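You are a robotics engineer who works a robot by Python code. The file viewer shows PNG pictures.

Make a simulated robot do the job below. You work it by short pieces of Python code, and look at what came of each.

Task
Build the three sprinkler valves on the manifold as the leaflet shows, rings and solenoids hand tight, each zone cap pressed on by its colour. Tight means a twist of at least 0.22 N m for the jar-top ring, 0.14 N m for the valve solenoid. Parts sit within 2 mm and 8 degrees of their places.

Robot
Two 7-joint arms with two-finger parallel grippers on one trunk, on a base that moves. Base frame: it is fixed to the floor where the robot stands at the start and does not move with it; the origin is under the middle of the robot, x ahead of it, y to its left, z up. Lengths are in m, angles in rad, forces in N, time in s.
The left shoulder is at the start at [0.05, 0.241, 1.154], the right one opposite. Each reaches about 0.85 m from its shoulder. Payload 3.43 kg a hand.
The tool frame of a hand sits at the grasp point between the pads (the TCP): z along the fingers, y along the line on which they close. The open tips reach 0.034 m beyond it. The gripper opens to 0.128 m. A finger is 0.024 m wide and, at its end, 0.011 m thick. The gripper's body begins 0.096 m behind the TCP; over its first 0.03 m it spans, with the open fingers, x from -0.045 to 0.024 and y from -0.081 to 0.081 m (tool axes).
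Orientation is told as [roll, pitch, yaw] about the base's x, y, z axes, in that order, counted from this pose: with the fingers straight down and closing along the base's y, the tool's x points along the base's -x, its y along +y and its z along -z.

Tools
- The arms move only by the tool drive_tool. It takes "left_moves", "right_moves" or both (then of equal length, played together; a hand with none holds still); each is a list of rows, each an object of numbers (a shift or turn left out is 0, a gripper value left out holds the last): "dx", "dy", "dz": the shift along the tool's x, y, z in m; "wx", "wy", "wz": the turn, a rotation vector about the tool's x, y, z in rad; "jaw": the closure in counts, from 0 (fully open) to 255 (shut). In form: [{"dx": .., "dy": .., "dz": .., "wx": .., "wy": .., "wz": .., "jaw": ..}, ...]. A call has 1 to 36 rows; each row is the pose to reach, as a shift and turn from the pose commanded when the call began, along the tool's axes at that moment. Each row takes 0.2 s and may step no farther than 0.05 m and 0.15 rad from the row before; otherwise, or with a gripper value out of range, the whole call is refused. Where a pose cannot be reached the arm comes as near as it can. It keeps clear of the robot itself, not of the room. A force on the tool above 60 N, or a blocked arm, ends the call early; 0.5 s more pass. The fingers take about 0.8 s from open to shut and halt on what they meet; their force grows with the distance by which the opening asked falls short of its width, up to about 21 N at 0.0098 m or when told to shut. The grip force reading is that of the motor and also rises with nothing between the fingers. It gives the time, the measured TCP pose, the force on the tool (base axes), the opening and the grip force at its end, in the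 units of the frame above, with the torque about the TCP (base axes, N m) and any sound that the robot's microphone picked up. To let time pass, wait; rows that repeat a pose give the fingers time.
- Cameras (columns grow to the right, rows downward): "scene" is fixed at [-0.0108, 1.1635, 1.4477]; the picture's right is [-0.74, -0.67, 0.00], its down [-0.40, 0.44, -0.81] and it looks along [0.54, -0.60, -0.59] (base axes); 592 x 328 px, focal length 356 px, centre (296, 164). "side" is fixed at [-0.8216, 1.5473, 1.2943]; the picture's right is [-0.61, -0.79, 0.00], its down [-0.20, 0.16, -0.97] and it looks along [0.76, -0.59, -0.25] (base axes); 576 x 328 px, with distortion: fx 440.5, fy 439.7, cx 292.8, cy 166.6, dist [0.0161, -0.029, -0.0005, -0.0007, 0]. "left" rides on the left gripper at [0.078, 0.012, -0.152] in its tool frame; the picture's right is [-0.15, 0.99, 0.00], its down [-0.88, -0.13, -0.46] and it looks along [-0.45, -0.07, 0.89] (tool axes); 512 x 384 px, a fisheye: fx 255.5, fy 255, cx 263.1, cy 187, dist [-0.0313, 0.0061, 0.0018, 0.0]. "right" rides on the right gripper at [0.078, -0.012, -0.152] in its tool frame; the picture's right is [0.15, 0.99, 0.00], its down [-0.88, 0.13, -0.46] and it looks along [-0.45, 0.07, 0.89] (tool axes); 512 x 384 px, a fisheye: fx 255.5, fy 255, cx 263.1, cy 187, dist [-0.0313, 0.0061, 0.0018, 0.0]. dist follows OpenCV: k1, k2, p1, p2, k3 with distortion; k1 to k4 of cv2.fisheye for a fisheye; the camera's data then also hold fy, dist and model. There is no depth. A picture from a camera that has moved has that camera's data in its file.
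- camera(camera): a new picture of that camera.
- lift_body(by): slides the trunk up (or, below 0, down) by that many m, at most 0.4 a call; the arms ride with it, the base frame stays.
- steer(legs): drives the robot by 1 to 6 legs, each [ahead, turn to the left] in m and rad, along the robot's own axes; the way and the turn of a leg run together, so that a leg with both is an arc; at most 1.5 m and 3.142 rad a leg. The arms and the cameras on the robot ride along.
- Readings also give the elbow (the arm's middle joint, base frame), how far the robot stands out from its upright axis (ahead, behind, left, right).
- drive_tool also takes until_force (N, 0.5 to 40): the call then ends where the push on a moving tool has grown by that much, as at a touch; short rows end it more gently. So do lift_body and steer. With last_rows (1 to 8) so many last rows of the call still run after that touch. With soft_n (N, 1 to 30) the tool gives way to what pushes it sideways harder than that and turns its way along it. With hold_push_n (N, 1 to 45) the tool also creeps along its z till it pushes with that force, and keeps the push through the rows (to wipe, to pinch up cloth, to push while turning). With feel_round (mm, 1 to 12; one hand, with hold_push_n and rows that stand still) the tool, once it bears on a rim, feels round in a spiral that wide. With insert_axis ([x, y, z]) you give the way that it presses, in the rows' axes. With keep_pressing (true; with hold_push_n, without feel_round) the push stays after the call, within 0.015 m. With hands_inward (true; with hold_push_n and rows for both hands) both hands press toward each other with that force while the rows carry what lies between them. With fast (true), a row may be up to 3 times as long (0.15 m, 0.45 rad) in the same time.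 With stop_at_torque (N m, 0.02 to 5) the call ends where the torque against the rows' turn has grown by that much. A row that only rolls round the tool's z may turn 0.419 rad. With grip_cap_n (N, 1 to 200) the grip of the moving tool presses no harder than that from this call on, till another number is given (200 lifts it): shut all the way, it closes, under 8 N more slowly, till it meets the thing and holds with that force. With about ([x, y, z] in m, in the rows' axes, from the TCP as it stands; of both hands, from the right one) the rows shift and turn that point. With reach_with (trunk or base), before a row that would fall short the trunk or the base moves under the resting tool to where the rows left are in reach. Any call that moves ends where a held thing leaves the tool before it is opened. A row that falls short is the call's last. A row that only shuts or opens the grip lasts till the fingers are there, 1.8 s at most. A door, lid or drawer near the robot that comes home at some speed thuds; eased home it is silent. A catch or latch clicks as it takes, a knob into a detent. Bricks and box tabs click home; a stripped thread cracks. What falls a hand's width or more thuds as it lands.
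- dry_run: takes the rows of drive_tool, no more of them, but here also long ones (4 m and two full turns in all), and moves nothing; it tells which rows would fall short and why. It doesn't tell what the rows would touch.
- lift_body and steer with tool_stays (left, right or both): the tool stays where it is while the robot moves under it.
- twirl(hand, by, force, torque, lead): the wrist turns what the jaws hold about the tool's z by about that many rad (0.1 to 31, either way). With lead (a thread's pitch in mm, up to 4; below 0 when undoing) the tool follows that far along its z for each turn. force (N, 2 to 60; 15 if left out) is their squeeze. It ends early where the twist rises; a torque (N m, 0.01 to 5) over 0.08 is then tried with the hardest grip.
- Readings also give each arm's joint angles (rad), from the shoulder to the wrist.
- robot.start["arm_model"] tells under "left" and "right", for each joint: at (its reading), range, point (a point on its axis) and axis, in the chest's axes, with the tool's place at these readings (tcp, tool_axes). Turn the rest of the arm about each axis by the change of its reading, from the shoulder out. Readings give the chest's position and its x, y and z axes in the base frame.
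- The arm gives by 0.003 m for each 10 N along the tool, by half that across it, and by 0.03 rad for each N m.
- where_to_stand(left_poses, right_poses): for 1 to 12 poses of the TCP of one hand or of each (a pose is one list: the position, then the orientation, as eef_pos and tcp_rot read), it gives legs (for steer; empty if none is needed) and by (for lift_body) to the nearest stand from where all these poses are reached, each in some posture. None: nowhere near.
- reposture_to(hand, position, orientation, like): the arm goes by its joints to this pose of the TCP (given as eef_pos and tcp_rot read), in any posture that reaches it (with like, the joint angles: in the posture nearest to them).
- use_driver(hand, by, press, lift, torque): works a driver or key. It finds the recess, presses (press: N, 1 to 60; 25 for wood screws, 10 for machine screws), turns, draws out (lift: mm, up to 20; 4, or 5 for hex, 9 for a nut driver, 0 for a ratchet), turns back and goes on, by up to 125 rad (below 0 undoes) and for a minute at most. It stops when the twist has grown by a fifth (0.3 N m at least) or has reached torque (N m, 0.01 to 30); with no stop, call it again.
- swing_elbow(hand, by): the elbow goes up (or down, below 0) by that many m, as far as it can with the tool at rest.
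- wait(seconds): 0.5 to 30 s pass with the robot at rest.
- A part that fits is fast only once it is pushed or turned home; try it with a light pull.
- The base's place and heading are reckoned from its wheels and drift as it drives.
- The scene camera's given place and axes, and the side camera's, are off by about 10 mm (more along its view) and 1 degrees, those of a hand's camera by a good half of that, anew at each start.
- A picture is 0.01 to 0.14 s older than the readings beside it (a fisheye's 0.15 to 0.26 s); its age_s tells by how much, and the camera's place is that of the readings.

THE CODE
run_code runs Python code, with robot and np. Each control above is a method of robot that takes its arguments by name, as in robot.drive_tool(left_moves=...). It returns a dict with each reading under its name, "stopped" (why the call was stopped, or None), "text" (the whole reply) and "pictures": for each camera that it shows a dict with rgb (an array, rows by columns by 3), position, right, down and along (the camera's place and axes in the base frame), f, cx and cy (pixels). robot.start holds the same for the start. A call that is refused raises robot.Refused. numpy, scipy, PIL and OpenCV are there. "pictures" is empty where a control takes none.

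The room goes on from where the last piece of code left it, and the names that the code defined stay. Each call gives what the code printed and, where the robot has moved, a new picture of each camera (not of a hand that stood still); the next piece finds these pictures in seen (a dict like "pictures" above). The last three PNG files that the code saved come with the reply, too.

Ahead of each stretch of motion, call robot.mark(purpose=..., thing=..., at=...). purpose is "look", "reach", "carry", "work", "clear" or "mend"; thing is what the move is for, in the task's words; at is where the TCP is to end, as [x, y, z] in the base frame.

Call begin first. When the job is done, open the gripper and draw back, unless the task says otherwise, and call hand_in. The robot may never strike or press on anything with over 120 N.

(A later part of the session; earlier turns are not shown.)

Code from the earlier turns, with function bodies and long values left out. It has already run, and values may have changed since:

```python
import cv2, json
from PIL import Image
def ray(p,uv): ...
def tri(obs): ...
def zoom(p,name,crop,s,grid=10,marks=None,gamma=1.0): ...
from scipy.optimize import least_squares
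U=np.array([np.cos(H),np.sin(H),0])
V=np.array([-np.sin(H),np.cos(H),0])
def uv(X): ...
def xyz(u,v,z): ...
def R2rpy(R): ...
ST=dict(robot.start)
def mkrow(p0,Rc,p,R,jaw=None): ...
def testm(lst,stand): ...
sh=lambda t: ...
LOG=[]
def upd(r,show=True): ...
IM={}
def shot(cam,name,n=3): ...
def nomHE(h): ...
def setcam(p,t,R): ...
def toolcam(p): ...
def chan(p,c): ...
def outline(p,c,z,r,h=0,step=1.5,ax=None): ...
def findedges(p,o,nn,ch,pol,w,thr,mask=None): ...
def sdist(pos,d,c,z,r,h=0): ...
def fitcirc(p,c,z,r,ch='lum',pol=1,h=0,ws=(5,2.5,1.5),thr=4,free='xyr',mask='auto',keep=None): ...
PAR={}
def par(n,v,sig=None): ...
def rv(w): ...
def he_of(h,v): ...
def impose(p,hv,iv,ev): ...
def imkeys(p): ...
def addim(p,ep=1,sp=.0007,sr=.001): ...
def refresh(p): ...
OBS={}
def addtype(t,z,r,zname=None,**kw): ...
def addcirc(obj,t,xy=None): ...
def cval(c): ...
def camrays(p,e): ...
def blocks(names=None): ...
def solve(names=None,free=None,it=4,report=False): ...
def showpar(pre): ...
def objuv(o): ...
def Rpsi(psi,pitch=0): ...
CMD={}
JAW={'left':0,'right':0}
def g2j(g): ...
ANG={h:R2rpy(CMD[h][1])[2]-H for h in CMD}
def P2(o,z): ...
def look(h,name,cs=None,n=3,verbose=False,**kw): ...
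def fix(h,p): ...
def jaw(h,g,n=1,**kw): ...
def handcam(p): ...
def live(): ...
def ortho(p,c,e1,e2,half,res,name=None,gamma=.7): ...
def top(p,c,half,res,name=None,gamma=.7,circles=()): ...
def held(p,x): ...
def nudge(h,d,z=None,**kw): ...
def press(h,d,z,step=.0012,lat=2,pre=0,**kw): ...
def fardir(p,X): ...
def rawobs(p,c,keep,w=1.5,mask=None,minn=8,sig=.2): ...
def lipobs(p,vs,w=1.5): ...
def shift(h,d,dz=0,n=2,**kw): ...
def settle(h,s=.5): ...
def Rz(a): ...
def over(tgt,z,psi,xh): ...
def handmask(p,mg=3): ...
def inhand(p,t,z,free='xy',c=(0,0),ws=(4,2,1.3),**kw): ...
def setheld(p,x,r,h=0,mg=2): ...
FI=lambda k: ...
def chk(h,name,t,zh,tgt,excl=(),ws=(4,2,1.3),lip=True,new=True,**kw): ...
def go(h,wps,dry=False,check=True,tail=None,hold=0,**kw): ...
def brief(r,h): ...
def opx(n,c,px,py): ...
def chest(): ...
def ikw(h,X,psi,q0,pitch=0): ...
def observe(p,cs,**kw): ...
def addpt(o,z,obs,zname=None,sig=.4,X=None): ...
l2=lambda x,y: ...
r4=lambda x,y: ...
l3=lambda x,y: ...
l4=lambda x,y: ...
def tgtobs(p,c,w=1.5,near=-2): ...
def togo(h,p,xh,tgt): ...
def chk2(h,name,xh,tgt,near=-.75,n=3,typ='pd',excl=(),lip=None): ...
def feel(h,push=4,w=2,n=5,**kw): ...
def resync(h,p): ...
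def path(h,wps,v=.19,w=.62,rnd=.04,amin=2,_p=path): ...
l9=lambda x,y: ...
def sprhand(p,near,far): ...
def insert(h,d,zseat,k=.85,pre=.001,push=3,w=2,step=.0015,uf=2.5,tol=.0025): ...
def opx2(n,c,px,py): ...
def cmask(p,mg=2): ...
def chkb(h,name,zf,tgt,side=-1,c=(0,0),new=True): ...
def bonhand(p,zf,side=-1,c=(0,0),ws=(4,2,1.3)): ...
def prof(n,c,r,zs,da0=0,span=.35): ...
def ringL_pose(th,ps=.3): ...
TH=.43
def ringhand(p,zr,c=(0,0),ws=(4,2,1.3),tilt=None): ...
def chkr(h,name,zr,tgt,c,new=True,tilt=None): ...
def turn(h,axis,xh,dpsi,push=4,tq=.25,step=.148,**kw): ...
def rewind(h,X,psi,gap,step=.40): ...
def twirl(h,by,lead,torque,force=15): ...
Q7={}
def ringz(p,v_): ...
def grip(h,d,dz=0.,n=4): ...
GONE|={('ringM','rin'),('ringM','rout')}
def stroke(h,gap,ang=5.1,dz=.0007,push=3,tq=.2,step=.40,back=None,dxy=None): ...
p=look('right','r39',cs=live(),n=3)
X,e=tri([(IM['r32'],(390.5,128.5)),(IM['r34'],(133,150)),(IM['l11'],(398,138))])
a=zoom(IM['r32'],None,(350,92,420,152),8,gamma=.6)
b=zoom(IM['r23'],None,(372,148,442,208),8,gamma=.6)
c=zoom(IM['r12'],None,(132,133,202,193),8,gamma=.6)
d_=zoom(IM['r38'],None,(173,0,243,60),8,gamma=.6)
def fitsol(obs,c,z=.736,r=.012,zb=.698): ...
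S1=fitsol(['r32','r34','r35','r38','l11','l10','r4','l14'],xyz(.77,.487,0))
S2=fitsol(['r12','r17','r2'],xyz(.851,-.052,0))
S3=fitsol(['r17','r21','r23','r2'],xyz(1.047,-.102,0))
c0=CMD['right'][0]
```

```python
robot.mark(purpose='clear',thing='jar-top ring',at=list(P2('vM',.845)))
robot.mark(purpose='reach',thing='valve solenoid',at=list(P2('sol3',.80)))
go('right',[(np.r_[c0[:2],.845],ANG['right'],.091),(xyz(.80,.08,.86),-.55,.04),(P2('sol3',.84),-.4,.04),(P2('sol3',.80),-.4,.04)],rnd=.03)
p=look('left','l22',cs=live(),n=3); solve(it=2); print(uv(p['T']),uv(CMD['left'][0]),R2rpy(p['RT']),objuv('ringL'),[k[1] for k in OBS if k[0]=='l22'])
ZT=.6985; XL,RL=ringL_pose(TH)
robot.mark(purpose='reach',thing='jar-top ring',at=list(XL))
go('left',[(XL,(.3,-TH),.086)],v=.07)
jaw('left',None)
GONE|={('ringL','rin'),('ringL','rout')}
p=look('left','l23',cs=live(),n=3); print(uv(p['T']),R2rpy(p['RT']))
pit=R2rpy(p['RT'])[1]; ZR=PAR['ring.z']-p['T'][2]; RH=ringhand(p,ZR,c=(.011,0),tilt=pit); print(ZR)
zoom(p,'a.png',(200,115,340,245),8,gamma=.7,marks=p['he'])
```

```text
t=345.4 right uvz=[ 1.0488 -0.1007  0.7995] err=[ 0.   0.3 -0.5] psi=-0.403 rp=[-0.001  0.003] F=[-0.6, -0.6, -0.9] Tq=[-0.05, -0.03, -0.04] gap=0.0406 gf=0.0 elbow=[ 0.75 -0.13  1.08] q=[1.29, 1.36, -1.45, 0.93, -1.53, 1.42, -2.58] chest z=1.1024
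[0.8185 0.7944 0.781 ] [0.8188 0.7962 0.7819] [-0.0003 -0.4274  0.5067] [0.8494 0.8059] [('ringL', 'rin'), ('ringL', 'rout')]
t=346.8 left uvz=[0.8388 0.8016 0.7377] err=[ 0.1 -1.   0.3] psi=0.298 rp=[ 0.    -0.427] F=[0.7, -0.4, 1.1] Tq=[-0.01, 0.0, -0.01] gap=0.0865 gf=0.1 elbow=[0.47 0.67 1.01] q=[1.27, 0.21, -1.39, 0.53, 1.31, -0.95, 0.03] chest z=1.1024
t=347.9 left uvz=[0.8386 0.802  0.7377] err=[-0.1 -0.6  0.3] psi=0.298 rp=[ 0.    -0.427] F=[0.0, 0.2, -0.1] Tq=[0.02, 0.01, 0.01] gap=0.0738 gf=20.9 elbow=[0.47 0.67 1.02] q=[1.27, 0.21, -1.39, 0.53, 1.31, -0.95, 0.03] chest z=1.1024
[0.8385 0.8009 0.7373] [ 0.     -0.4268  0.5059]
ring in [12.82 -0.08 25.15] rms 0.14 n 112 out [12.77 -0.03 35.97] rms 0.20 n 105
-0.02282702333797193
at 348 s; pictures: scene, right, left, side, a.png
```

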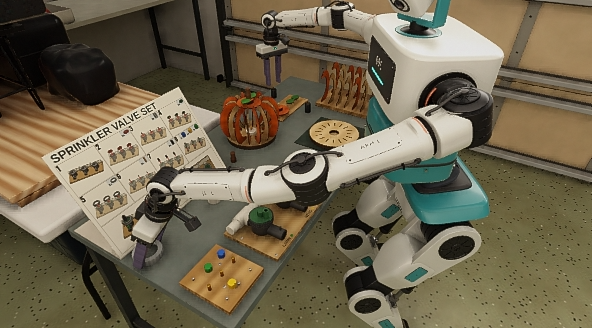

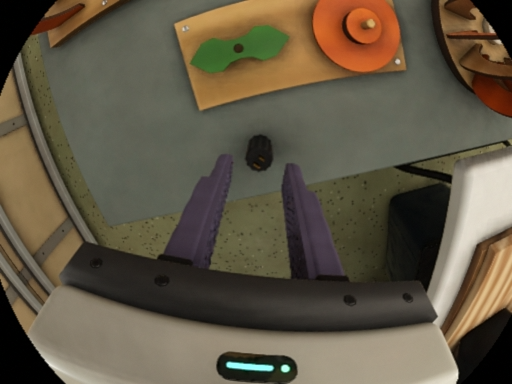

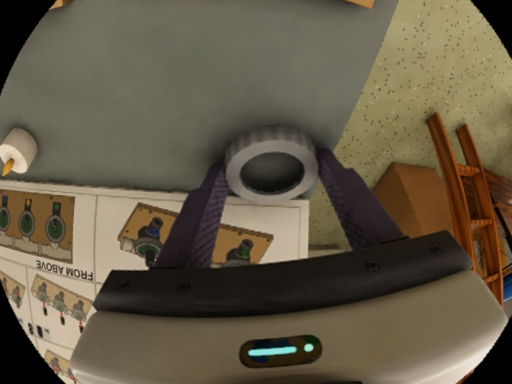

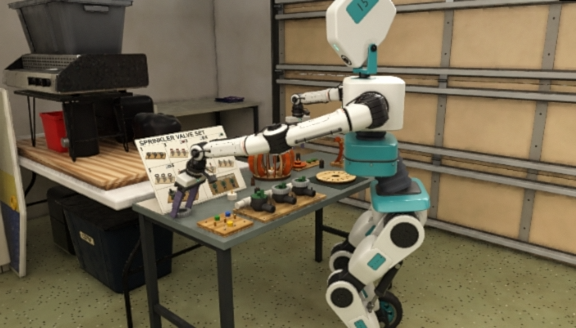

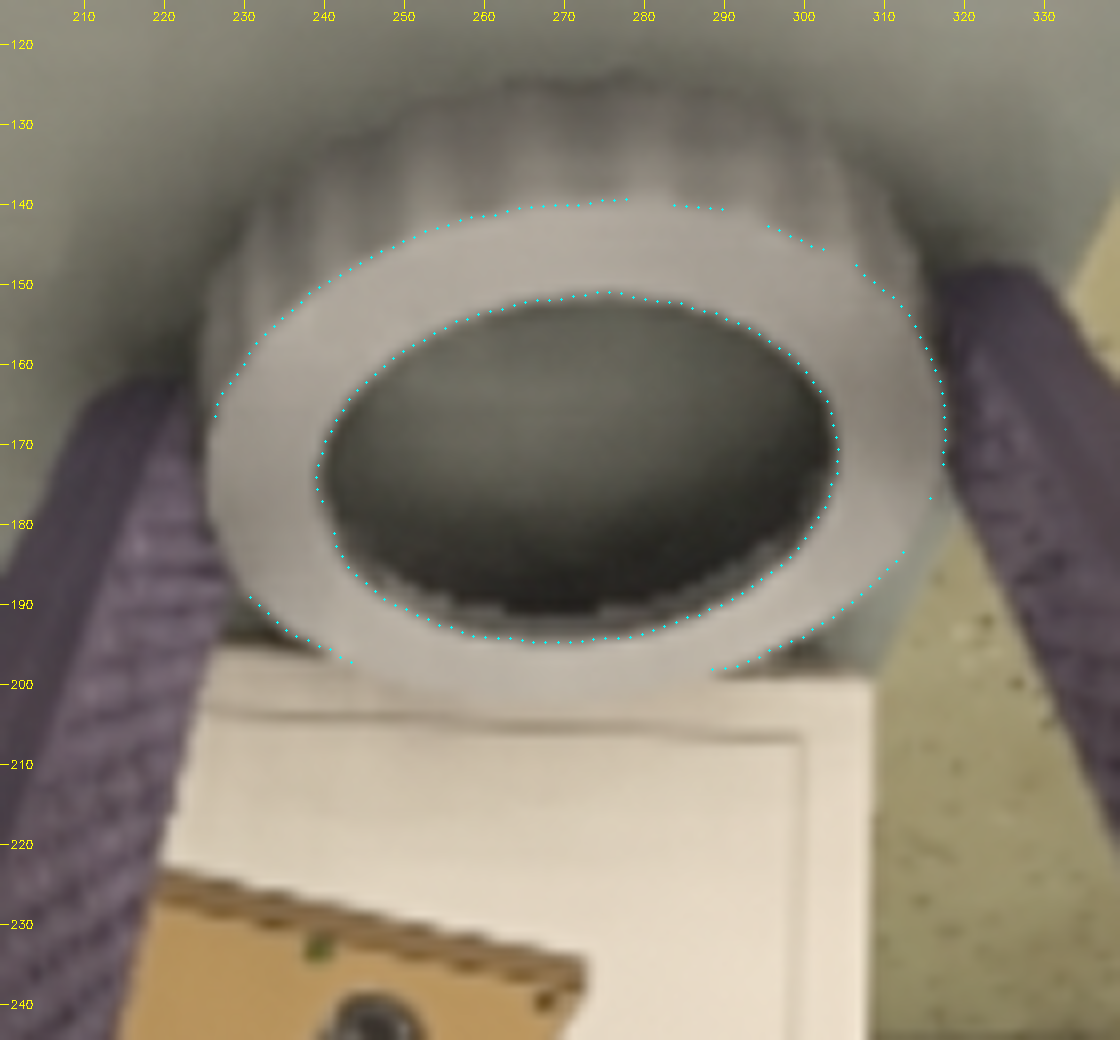

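```python
import inspect
for c in ['left','scene']:
    p=robot.camera(camera=c)['pictures'][c]; Image.fromarray(cv2.resize(p['rgb'],None,fx=2,fy=2,interpolation=cv2.INTER_CUBIC)).save(c+'_now.png')
h='left'
for psi in (0.3,0.8,1.2,1.6,2.0):
    print(psi)
    go(h,[(xyz(.822,.80,.775),(0.3,-TH),None),(xyz(.76,.72,.835),(psi*.6+.12,-TH),None),(over('vL',.845,psi,RH),(psi,-TH),None)],dry=True)
```

```text
0.3
10 every row is in reach
0.8
10 every row is in reach
1.2
12 every row is in reach
1.6
14 every row is in reach
2.0
16 every row is in reach
at 348 s; pictures: scene, side, left_now.png, scene_now.png
```

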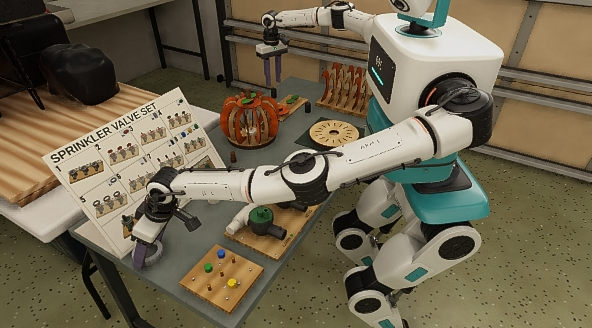

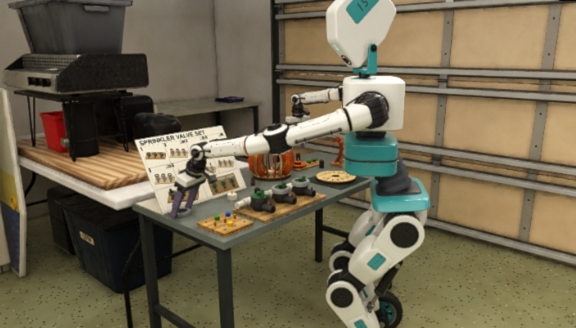

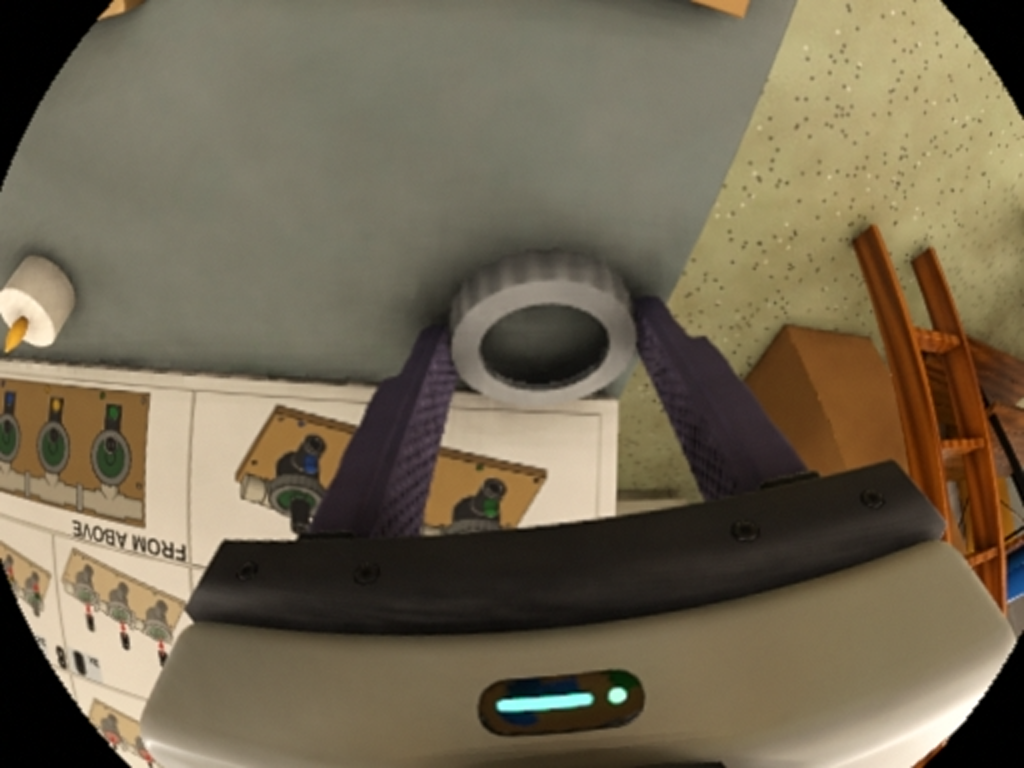

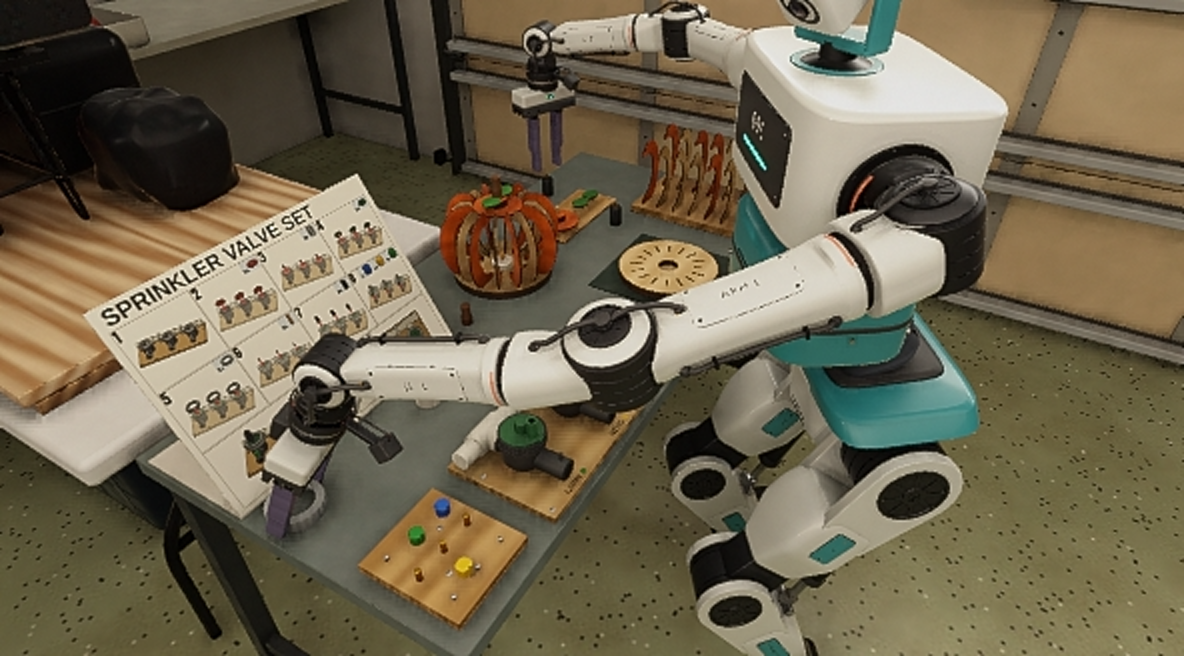

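```python
h='left'; psi=0.5
tg=over('vL',.824,psi,RH)-.002*U
robot.mark(purpose='carry',thing='jar-top ring to the left valve',at=over('vL',.802,psi,RH).tolist())
wp=[(xyz(.828,.80,.785),(0.3,-TH),None),(xyz(.74,.70,.85),(.42,-TH),None),(tg+[0,0,.026],(psi,-TH),None),(tg,(psi,-TH),None)]
G=go(h,wp,dry=True,rnd=.02,tail=(.008,2),v=.16)
print(np.array([uv(g[:3]) for g in G]).round(3))
go(h,wp,rnd=.02,tail=(.008,2),v=.16); settle(h)
p,d,x=chkr(h,'l24',ZR,'vL',RH[:2],tilt=pit)
zoom(p,'a.png',(150,60,400,260),4,20,marks=p['he'],gamma=.8)
```

```text
15 every row is in reach
[[0.835 0.802 0.754]
 [0.827 0.797 0.782]
 [0.81  0.78  0.798]
 [0.792 0.759 0.812]
 [0.774 0.738 0.825]
 [0.755 0.717 0.839]
 [0.736 0.696 0.849]
 [0.714 0.676 0.85 ]
 [0.691 0.655 0.85 ]
 [0.668 0.634 0.85 ]
 [0.646 0.613 0.85 ]
 [0.629 0.597 0.843]
 [0.626 0.594 0.832]]
t=351.4 left uvz=[0.6275 0.5919 0.8252] err=[ 1.2 -2.5  1.2] psi=0.501 rp=[ 0.004 -0.429] F=[-0.4, 0.5, -0.3] Tq=[0.0, 0.0, -0.01] gap=0.0738 gf=20.9 elbow=[0.33 0.76 1.04] q=[1.32, 0.73, -1.53, 2.21, 0.92, -1.5, 1.4] chest z=1.104
ring in [12.81 -0.07 25.12] rms 0.15 n 92 out [12.81 -0.09 35.9 ] rms 0.18 n 123
l24 ['dotY.dotY', 'dotG.dotG', 'pM.ph', 'pL.ph', 'vR.tin', 'vM.tin'] 
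 TCP [0.6268 0.592  0.8252] true-cmd [ 0.6 -2.3  1.2] rp [ 0.0031 -0.4274] z 0.8024 to go (u,v) mm [1.5  2.24]
at 352 s; pictures: scene, left, side, a.png
```

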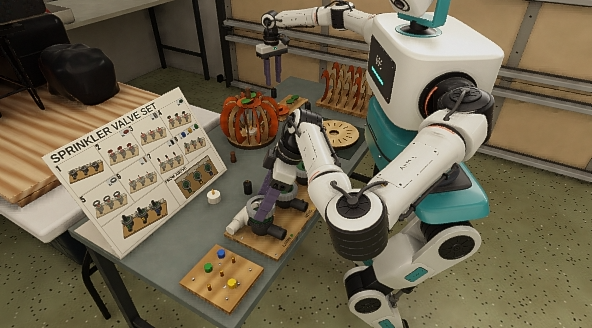

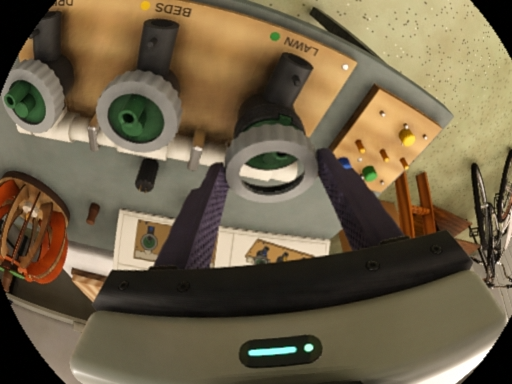

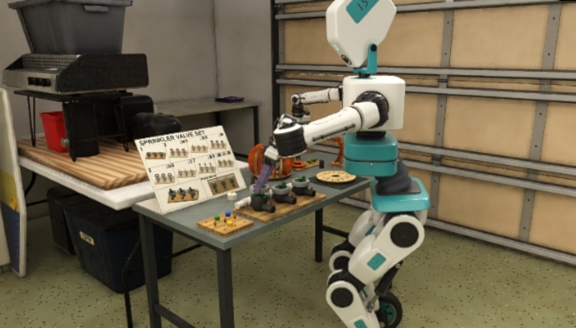

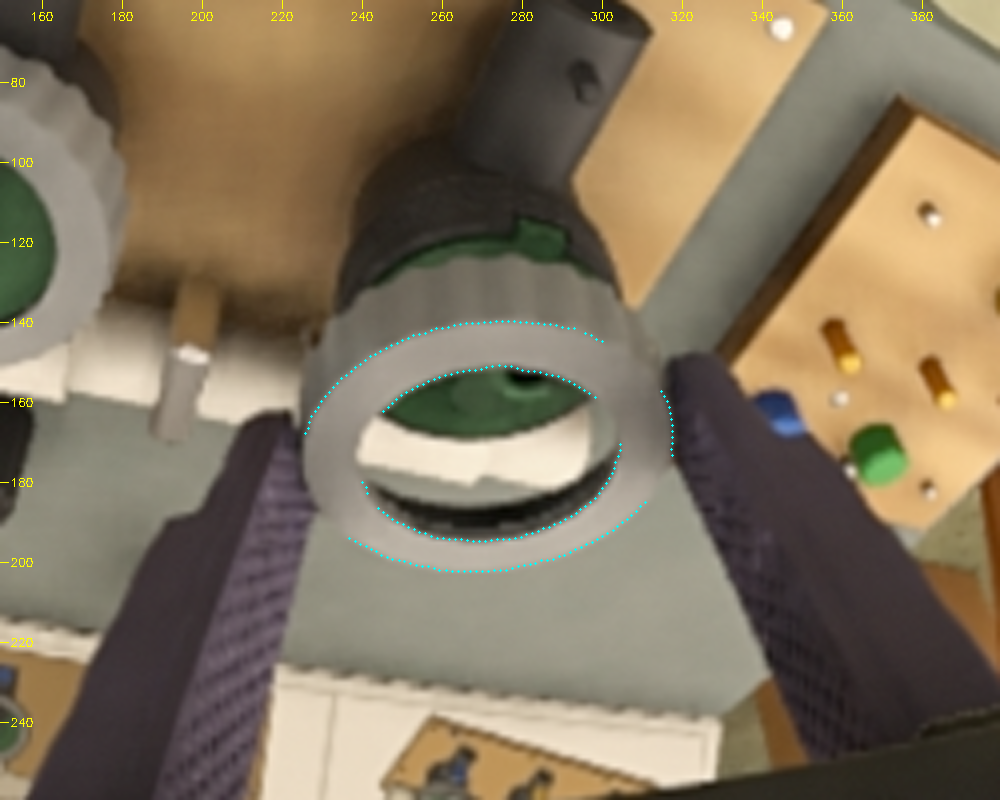

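```python
press(h,-.0008*U+.0011*V,.8105,lat=1,pre=.003,step=.003,until_force=4); settle(h)
p,d,x=chkr(h,'l25',ZR,'vL',RH[:2],tilt=pit)
zoom(p,'a.png',(150,60,400,260),4,20,marks=p['he'],gamma=.8)
```

```text
t=353.2 left uvz=[0.625  0.5948 0.8109] err=[-1.   1.6  0.4] psi=0.501 rp=[ 0.005 -0.429] F=[-0.1, -0.1, -0.9] Tq=[-0.03, 0.01, -0.01] gap=0.0738 gf=20.6 elbow=[0.33 0.76 1.04] q=[1.28, 0.74, -1.55, 2.21, 0.88, -1.48, 1.4] chest z=1.104
ring in [12.81 -0.09 25.1 ] rms 0.18 n 107 out [12.83 -0.08 35.92] rms 0.17 n 128
l25 ['dotY.dotY', 'dotG.dotG', 'pM.ph', 'pL.ph', 'vR.tin', 'vM.tin'] 
 TCP [0.6243 0.5938 0.8103] true-cmd [-1.6  0.6 -0.2] rp [ 0.0026 -0.4266] z 0.7874 to go (u,v) mm [3.94 0.53]
at 354 s; pictures: scene, left, side, a.png
```

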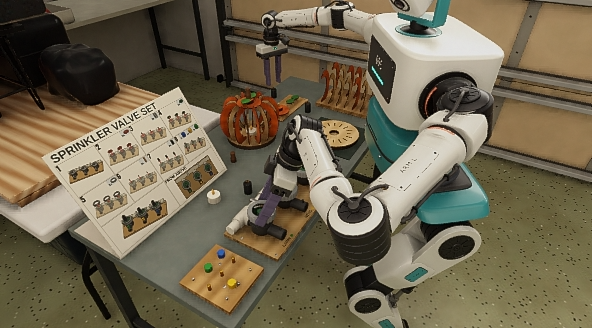

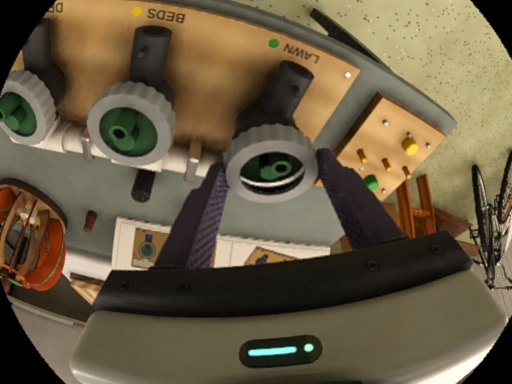

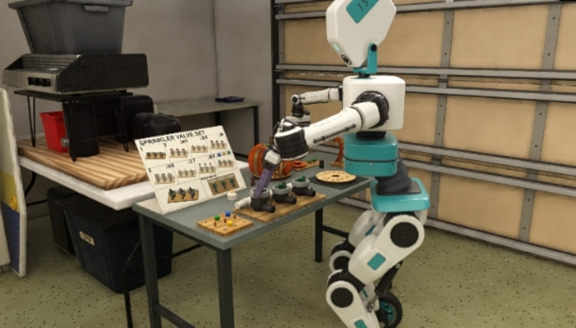

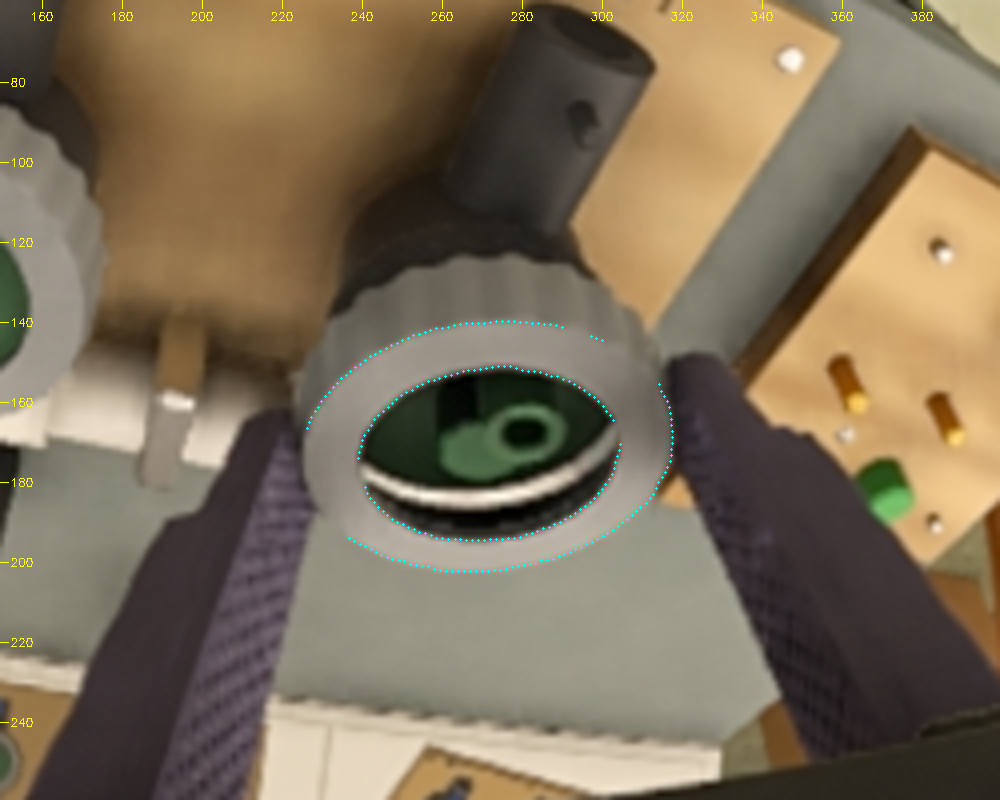

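```python
press(h,d*.9,.799,lat=2,pre=.001,step=.0015,until_force=4); settle(h)
p,d,x=chkr(h,'l26',ZR,'vL',RH[:2],tilt=pit); print(ST['left_force'],ST.get('left_mean force'))
zoom(p,'a.png',(150,60,400,260),4,20,marks=p['he'],gamma=.8)
```

```text
t=356.0 left uvz=[0.6299 0.5957 0.804 ] err=[2.  1.4 5. ] psi=0.501 rp=[ 0.004 -0.429] F=[-0.3, 0.4, 0.3] Tq=[0.03, -0.05, 0.0] gap=0.0735 gf=20.4 elbow=[0.33 0.76 1.03] q=[1.27, 0.73, -1.56, 2.18, 0.86, -1.46, 1.39] chest z=1.1039
    ["stopped in row 9 (left hand): the force on the tool changed by as much as was asked; the commanded pose now lies on the row's line, as far along as the tool got"]
ring in [11.23 -0.08 25.06] rms 0.20 n 113 out [11.18  0.02 35.77] rms 0.16 n 113
l26 ['dotY.dotY', 'dotG.dotG', 'pM.ph', 'pL.ph', 'vR.tin', 'vM.tin'] 
 TCP [0.6287 0.5947 0.8035] true-cmd [ 0.8  0.4 -0.5] rp [ 0.0032 -0.4278] z 0.7807 to go (u,v) mm [0.97 0.37]
[0.3, 0.2, -0.4] [-0.24, -0.32, -0.05]
at 356 s; pictures: scene, left, side, a.png
```

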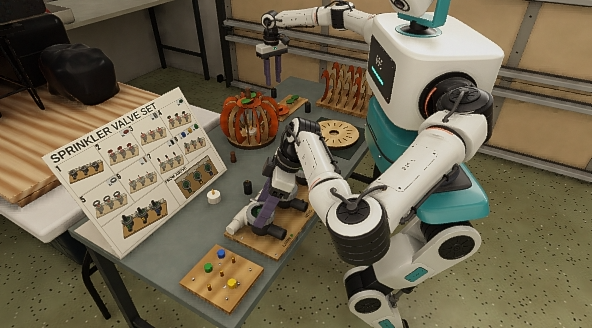

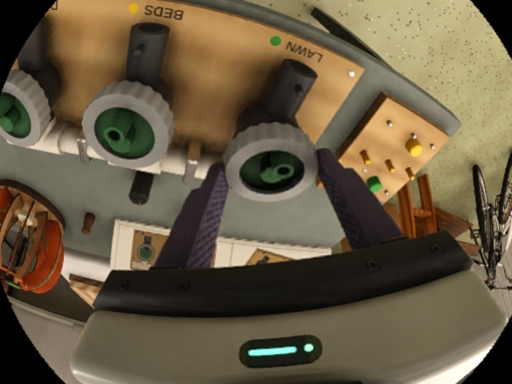

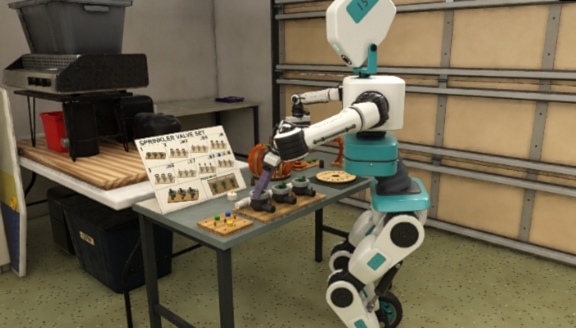

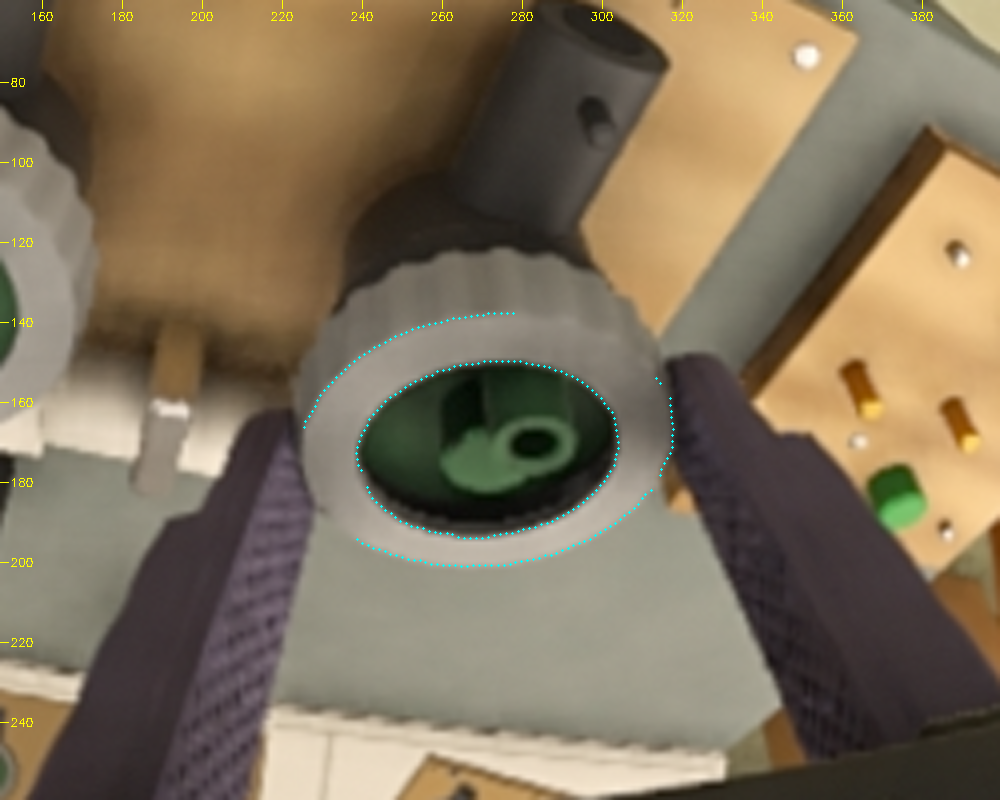

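```python
def ringpose(p,c,z,ri=.02511,ro=.03591,tilt=True):
    m=cmask(p,1); E=[]
    for r_,pol in((ri,-1),(ro,1)):
        x,e,rms=fitcirc(p,c,z,r_,'lum',pol,0,ws=(3,1.5),thr=8,free='xyr',mask=m); E.append((ray(p,e),r_,e))
    def f(y):
        Q=rv([y[3],y[4],0]) if tilt else np.eye(3); out=[]
        for d,r_,e in E: out.append(sdist(Q.T@(p['position']-y[:3]),d@Q,np.zeros(2),0,r_)/.0007)
        return np.concatenate(out)
    s=least_squares(f,np.r_[c[:2],z,1e-6,1e-6],loss='cauchy',f_scale=.3,x_scale=[1e-3]*3+[.02]*2)
    print(p['name'],'centre-tgt mm',(uv(np.r_[s.x[:2]-c[:2],0])[:2]*1e3).round(2),'z %.4f'%s.x[2],'tilt (about U,V)',uv(np.r_[s.x[3:],0])[:2].round(3),'rms %.2f'%(1.48*np.median(np.abs(s.fun))),len(s.fun)); return s.x
ringpose(IM['l25'],P2('vL',0)-.004*U,.7874); ringpose(IM['l25'],P2('vL',0)-.004*U,.7874,tilt=False)
ringpose(IM['l26'],P2('vL',0),.7795); ringpose(IM['l26'],P2('vL',0),.7795,tilt=False)
print(LOG[-2])
```

```text
l25 centre-tgt mm [-0.29 -0.72] z 0.7878 tilt (about U,V) [-0.001  0.005] rms 0.21 235
l25 centre-tgt mm [ 0.08 -0.51] z 0.7874 tilt (about U,V) [0. 0.] rms 0.24 235
l26 centre-tgt mm [-0.97 -0.33] z 0.7807 tilt (about U,V) [-0.004  0.001] rms 0.22 227
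l26 centre-tgt mm [-0.7  -0.19] z 0.7804 tilt (about U,V) [0. 0.] rms 0.24 227
t: 356.0
left_eef_pos: [0.4933, 0.7129, 0.804]
left_tcp_rot: [0.004, -0.429, 0.709]
left_force: [-0.3, 0.4, 0.3]
left_torque: [0.03, -0.05, 0.0]
left_finger_gap: 0.0735
left_grasp_force: 20.4
left_joint angles: [1.271, 0.733, -1.557, 2.183, 0.859, -1.464, 1.389]
left_elbow: [0.1695, 0.8132, 1.0317]
right_eef_pos: [1.0469, 0.118, 0.7998]
right_tcp_rot: [-0.001, 0.002, -0.195]
right_force: [-0.4, 0.5, 0.5]
right_torque: [0.01, 0.01, -0.01]
right_finger_gap: 0.0406
right_grasp_force: 0.0
right_joint angles: [1.292, 1.356, -1.449, 0.93, -1.529, 1.417, -2.578]
right_elbow: [0.7667, 0.0309, 1.082]
left joints allow a turn about the tool's z of: [4.887, -2.793]
trunk travel left (down, up): [-0.275, 0.126]
robot x, y, heading: [0.2868, 0.3106, 0.797]
stands out: [0.463, 0.28, 0.492, 0.738]
chest position: [0.2854, 0.3099, 1.1039]
chest axes: [[0.6954, 0.7186, 0.0001], [-0.7186, 0.6954, 0.0], [0.0, 0.0, 1.0]]
stopped in row 9 (left hand): the force on the tool changed by as much as was asked; the commanded pose now lies on the row's line, as far along as the tool got
at 356 s; pictures: none, as the robot has not moved
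```

```python
robot.mark(purpose='reach',thing='jar-top ring on the left valve (upright grip for screwing)',at=P2('vL',.8015).tolist())
p0,Rc=CMD[h]; t=p0+[0,0,-.001]+.0004*U; j=int(round(g2j(.088)))
r=upd(robot.drive_tool(left_moves=[mkrow(p0,Rc,t,Rc,255),mkrow(p0,Rc,t,Rc,j)]),False); CMD[h][0]=t; JAW[h]=j; brief(r,h)
wp=[(P2('vL',.8025),(1.93,0.),.088)]
G=go(h,wp,dry=True,w=.55,hold=1); print(np.array([np.r_[uv(g[:3]),g[3:5]] for g in G]).round(3))
go(h,wp,w=.55,hold=1); settle(h)
p=look(h,'l27',cs=[c for c in live() if c[0]!='vL']); solve(names=['l27'],free=FI,it=3)
d=togo(h,p,[0,-.0002,-.022],'vL'); x=ringpose(p,P2('vL',0),.7795); ringpose(p,P2('vL',0),.7795,tilt=False)
zoom(p,'a.png',(150,60,400,260),4,20,gamma=.8)
```

```text
t=357.3 left uvz=[0.6302 0.5957 0.8022] err=[ 1.1  1.  -0.3] psi=0.501 rp=[ 0.004 -0.429] F=[-0.8, -0.2, -0.2] Tq=[0.02, 0.0, 0.01] gap=0.0878 gf=0.0 elbow=[0.33 0.76 1.03] q=[1.27, 0.73, -1.56, 2.18, 0.86, -1.46, 1.39] chest z=1.1039
16 every row is in reach
[[ 0.629  0.595  0.803  0.556 -0.413]
 [ 0.63   0.595  0.803  0.658 -0.382]
 [ 0.631  0.596  0.803  0.76  -0.352]
 [ 0.632  0.596  0.803  0.863 -0.321]
 [ 0.632  0.597  0.803  0.965 -0.29 ]
 [ 0.633  0.597  0.803  1.067 -0.26 ]
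 [ 0.634  0.597  0.803  1.169 -0.229]
 [ 0.635  0.598  0.803  1.271 -0.198]
 [ 0.635  0.598  0.803  1.373 -0.167]
 [ 0.636  0.599  0.803  1.475 -0.137]
 [ 0.637  0.599  0.803  1.578 -0.106]
 [ 0.638  0.599  0.803  1.68  -0.075]
 [ 0.638  0.6    0.803  1.782 -0.045]
 [ 0.639  0.6    0.803  1.884 -0.014]
 [ 0.64   0.6    0.802  1.93   0.   ]]
t=360.8 left uvz=[0.6414 0.6001 0.8039] err=[ 1.9 -0.4  1.4] psi=1.929 rp=[0. 0.] F=[0.3, -0.4, 0.0] Tq=[-0.03, -0.03, 0.0] gap=0.0878 gf=0.1 elbow=[0.37 0.73 1.  ] q=[1.15, 0.56, -1.24, 1.77, 1.24, -1.73, 2.46] chest z=1.1045
l27 ['dotY.dotY', 'dotG.dotG', 'pM.ph', 'pL.ph', 'vM.tin'] 
 TCP [0.6402 0.5996 0.8032] true-cmd [ 0.7 -0.8  0.7] rp [-0.0005 -0.0008] z 0.7812 to go (u,v) mm [-0.91  0.74]
l27 centre-tgt mm [-0.34 -0.16] z 0.7809 tilt (about U,V) [ 0.006 -0.001] rms 0.22 275
l27 centre-tgt mm [-0.31 -0.23] z 0.7811 tilt (about U,V) [0. 0.] rms 0.21 275
at 361 s; pictures: scene, left, side, a.png
```

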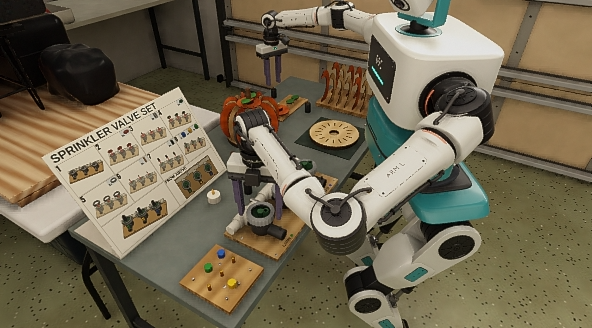

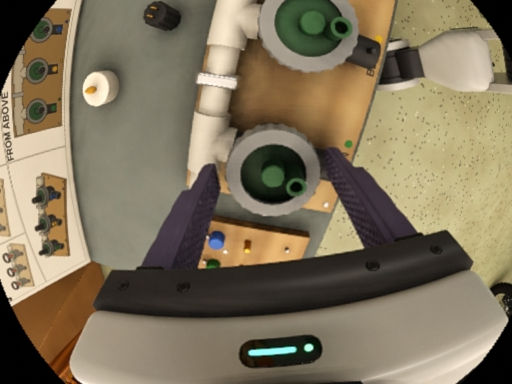

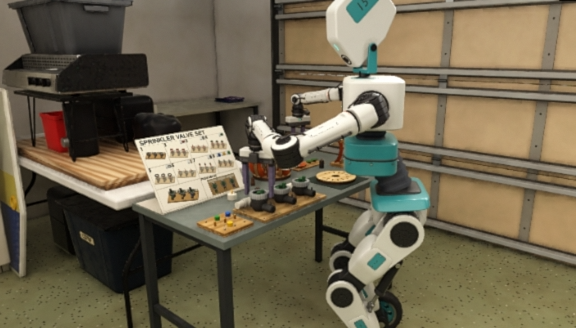

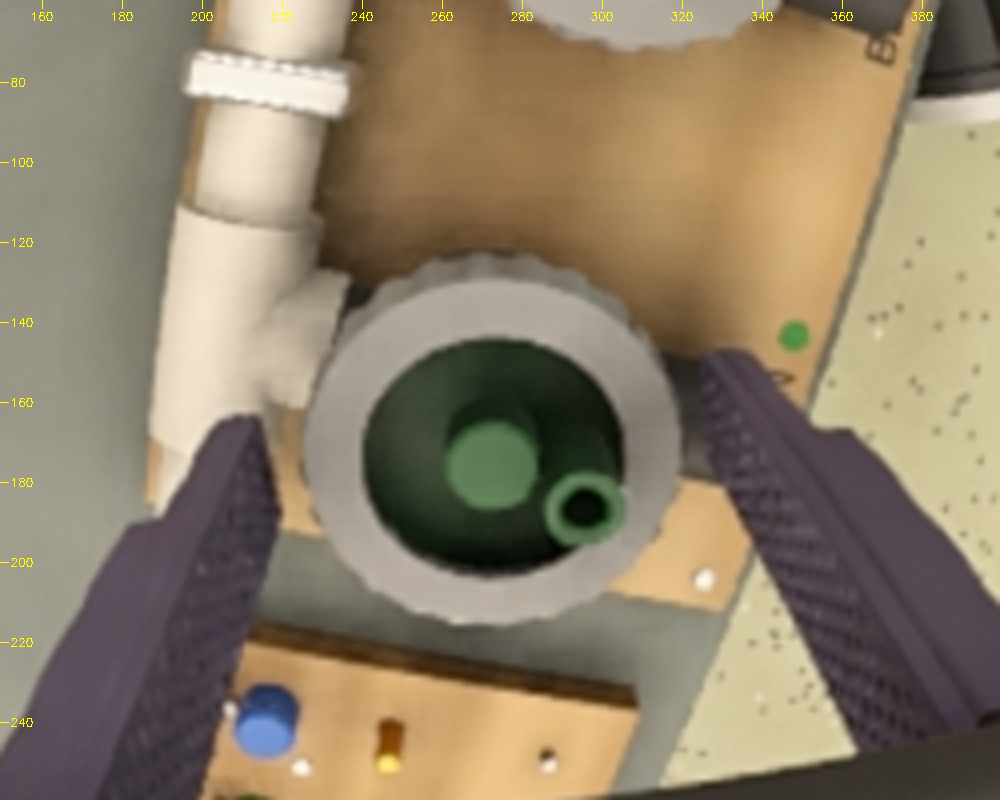

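```python
robot.mark(purpose='work',thing='jar-top ring on the left valve (screw down)',at=P2('vL',.794).tolist())
fix(h,p); grip(h,d*.7,-.001)
r=turn(h,P2('vL',0),[0,-.0002],-5.05); print(LOG[-1][-300:])
settle(h)
p=look(h,'l28',cs=[c for c in live() if c[0]!='vL']); solve(names=['l28'],free=FI,it=3)
d=togo(h,p,[0,-.0002,-.022],'vL'); x=ringpose(p,P2('vL',0),.778); ringpose(p,P2('vL',0),.778,tilt=False)
```

```text
t=362.6 left uvz=[0.6394 0.6003 0.8016] err=[-0.2  0.2 -0.6] psi=1.931 rp=[ 0.004 -0.001] F=[-1.9, -1.8, -0.1] Tq=[0.04, -0.1, 0.04] gap=0.0741 gf=20.2 elbow=[0.37 0.74 1.  ] q=[1.14, 0.56, -1.24, 1.77, 1.24, -1.73, 2.46] chest z=1.1045
t=370.0 left uvz=[0.6393 0.6011 0.7986] err=[0. 0. 0.] psi=-3.118 rp=[-0.001 -0.005] F=[-2.9, -1.5, 5.0] Tq=[0.01, -0.04, 0.07] gap=0.0741 gf=20.8 elbow=[0.38 0.75 1.04] q=[1.35, 0.59, -1.5, 1.76, 1.38, -1.55, -2.54] chest z=1.1037
rn about the tool's z of: [0.349, -5.76]
trunk travel left (down, up): [-0.275, 0.126]
robot x, y, heading: [0.2868, 0.3106, 0.797]
stands out: [0.529, 0.28, 0.457, 0.738]
chest position: [0.2836, 0.3099, 1.1037]
chest axes: [[0.6954, 0.7186, 0.0006], [-0.7186, 0.6954, 0.0], [-0.0004, -0.0004, 1.0]]
l28 ['dotG.dotG', 'pR.ph', 'pM.ph', 'vR.tin', 'vM.tin'] 
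 TCP [0.6398 0.6002 0.799 ] true-cmd [ 0.5 -0.9  0.4] rp [-0.0004 -0.0053] z 0.7770 to go (u,v) mm [-0.19 -0.  ]
l28 centre-tgt mm [-0.18 -0.1 ] z 0.7775 tilt (about U,V) [-0.     0.014] rms 0.17 216
l28 centre-tgt mm [ 0.03 -0.09] z 0.7781 tilt (about U,V) [0. 0.] rms 0.19 216
at 371 s; pictures: scene, left, side
```

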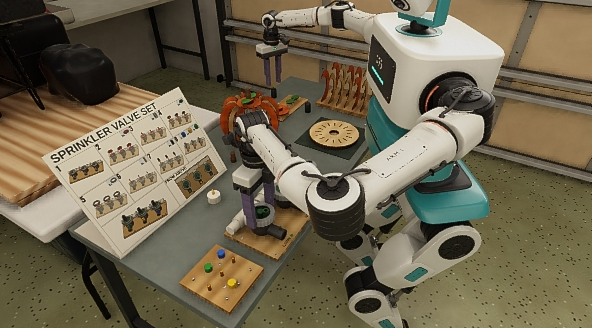

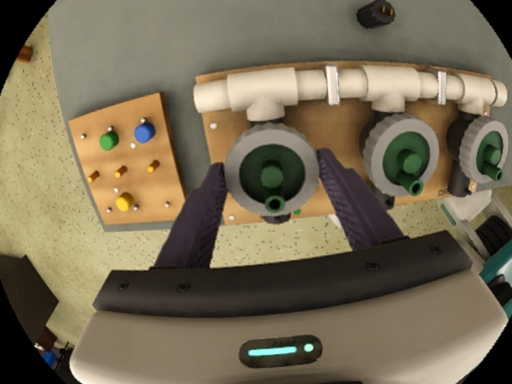

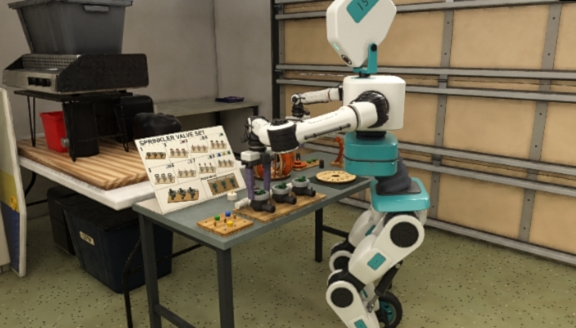

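```python
for i in range(2):
    r=stroke(h,.083,ang=5.05)
    if r['stopped']: break
Q7[h]=ST[h+'_joint angles'][6]; r=twirl(h,8,3.0,.32)
settle(h)
p=look(h,'l29',cs=[c for c in live() if c[0]!='vL']); solve(names=['l29'],free=FI,it=3)
d=togo(h,p,[0,-.0002,-.022],'vL'); x=ringpose(p,P2('vL',0),.771); ringpose(p,P2('vL',0),.771,tilt=False); ringz(p,'vL'); ringz(p,'vM');
```

```text
t=378.9 left uvz=[0.6382 0.6015 0.7956] err=[0. 0. 0.] psi=-3.125 rp=[-0.001 -0.005] F=[-2.5, -1.3, 1.8] Tq=[0.02, -0.03, -0.01] gap=0.0744 gf=20.5 elbow=[0.38 0.75 1.04] q=[1.31, 0.59, -1.48, 1.76, 1.36, -1.57, -2.55] chest z=1.1042
t=387.3 left uvz=[0.6379 0.6007 0.7916] err=[0. 0. 0.] psi=-3.123 rp=[ 0.002 -0.001] F=[-3.1, -1.1, 2.6] Tq=[0.01, -0.03, 0.03] gap=0.0747 gf=21.2 elbow=[0.38 0.75 1.04] q=[1.32, 0.59, -1.49, 1.76, 1.35, -1.55, -2.55] chest z=1.1042
t=419.7 left uvz=[0.6398 0.6005 0.7887] err=[0. 0. 0.] psi=0.482 rp=[0.007 0.   ] F=[0.1, 0.6, 0.1] Tq=[-0.01, 0.0, 0.0] gap=0.0923 gf=0.0 elbow=[0.37 0.71 0.95] q=[0.94, 0.48, -1.01, 1.76, 1.04, -1.88, 0.93] chest z=1.1042
    ['fingers rolled: 3.63', 'strokes: 4', 'stopped: the twist at the wrist rose to the torque asked for']
{'left_mean force': [0.01, -0.11, -0.11], 'right_mean force': [-0.02, -0.01, -0.15], 'fingers rolled': 3.63, 'strokes': 4}
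l29 ['dotB.dotB', 'dotY.dotY', 'dotG.dotG', 'pM.ph', 'pL.ph', 'vR.tin', 'vM.tin'] 
 TCP [0.6392 0.6004 0.7901] true-cmd [-0.6 -0.2  1.4] rp [ 0.0064 -0.0004] z 0.7681 to go (u,v) mm [0.25 0.13]
l29 centre-tgt mm [-0.62 -0.04] z 0.7720 tilt (about U,V) [-0.002 -0.003] rms 0.20 238
l29 centre-tgt mm [-0.64 -0.05] z 0.7721 tilt (about U,V) [0. 0.] rms 0.20 238
  z 0.7707 r 0.0253 rms 0.27 n 135
  z 0.7705 r 0.0360 rms 0.31 n 100
  z 0.7712 r 0.0253 rms 0.10 n 122
  z 0.7713 r 0.0361 rms 0.22 n 116
at 420 s; pictures: scene, left, side
```

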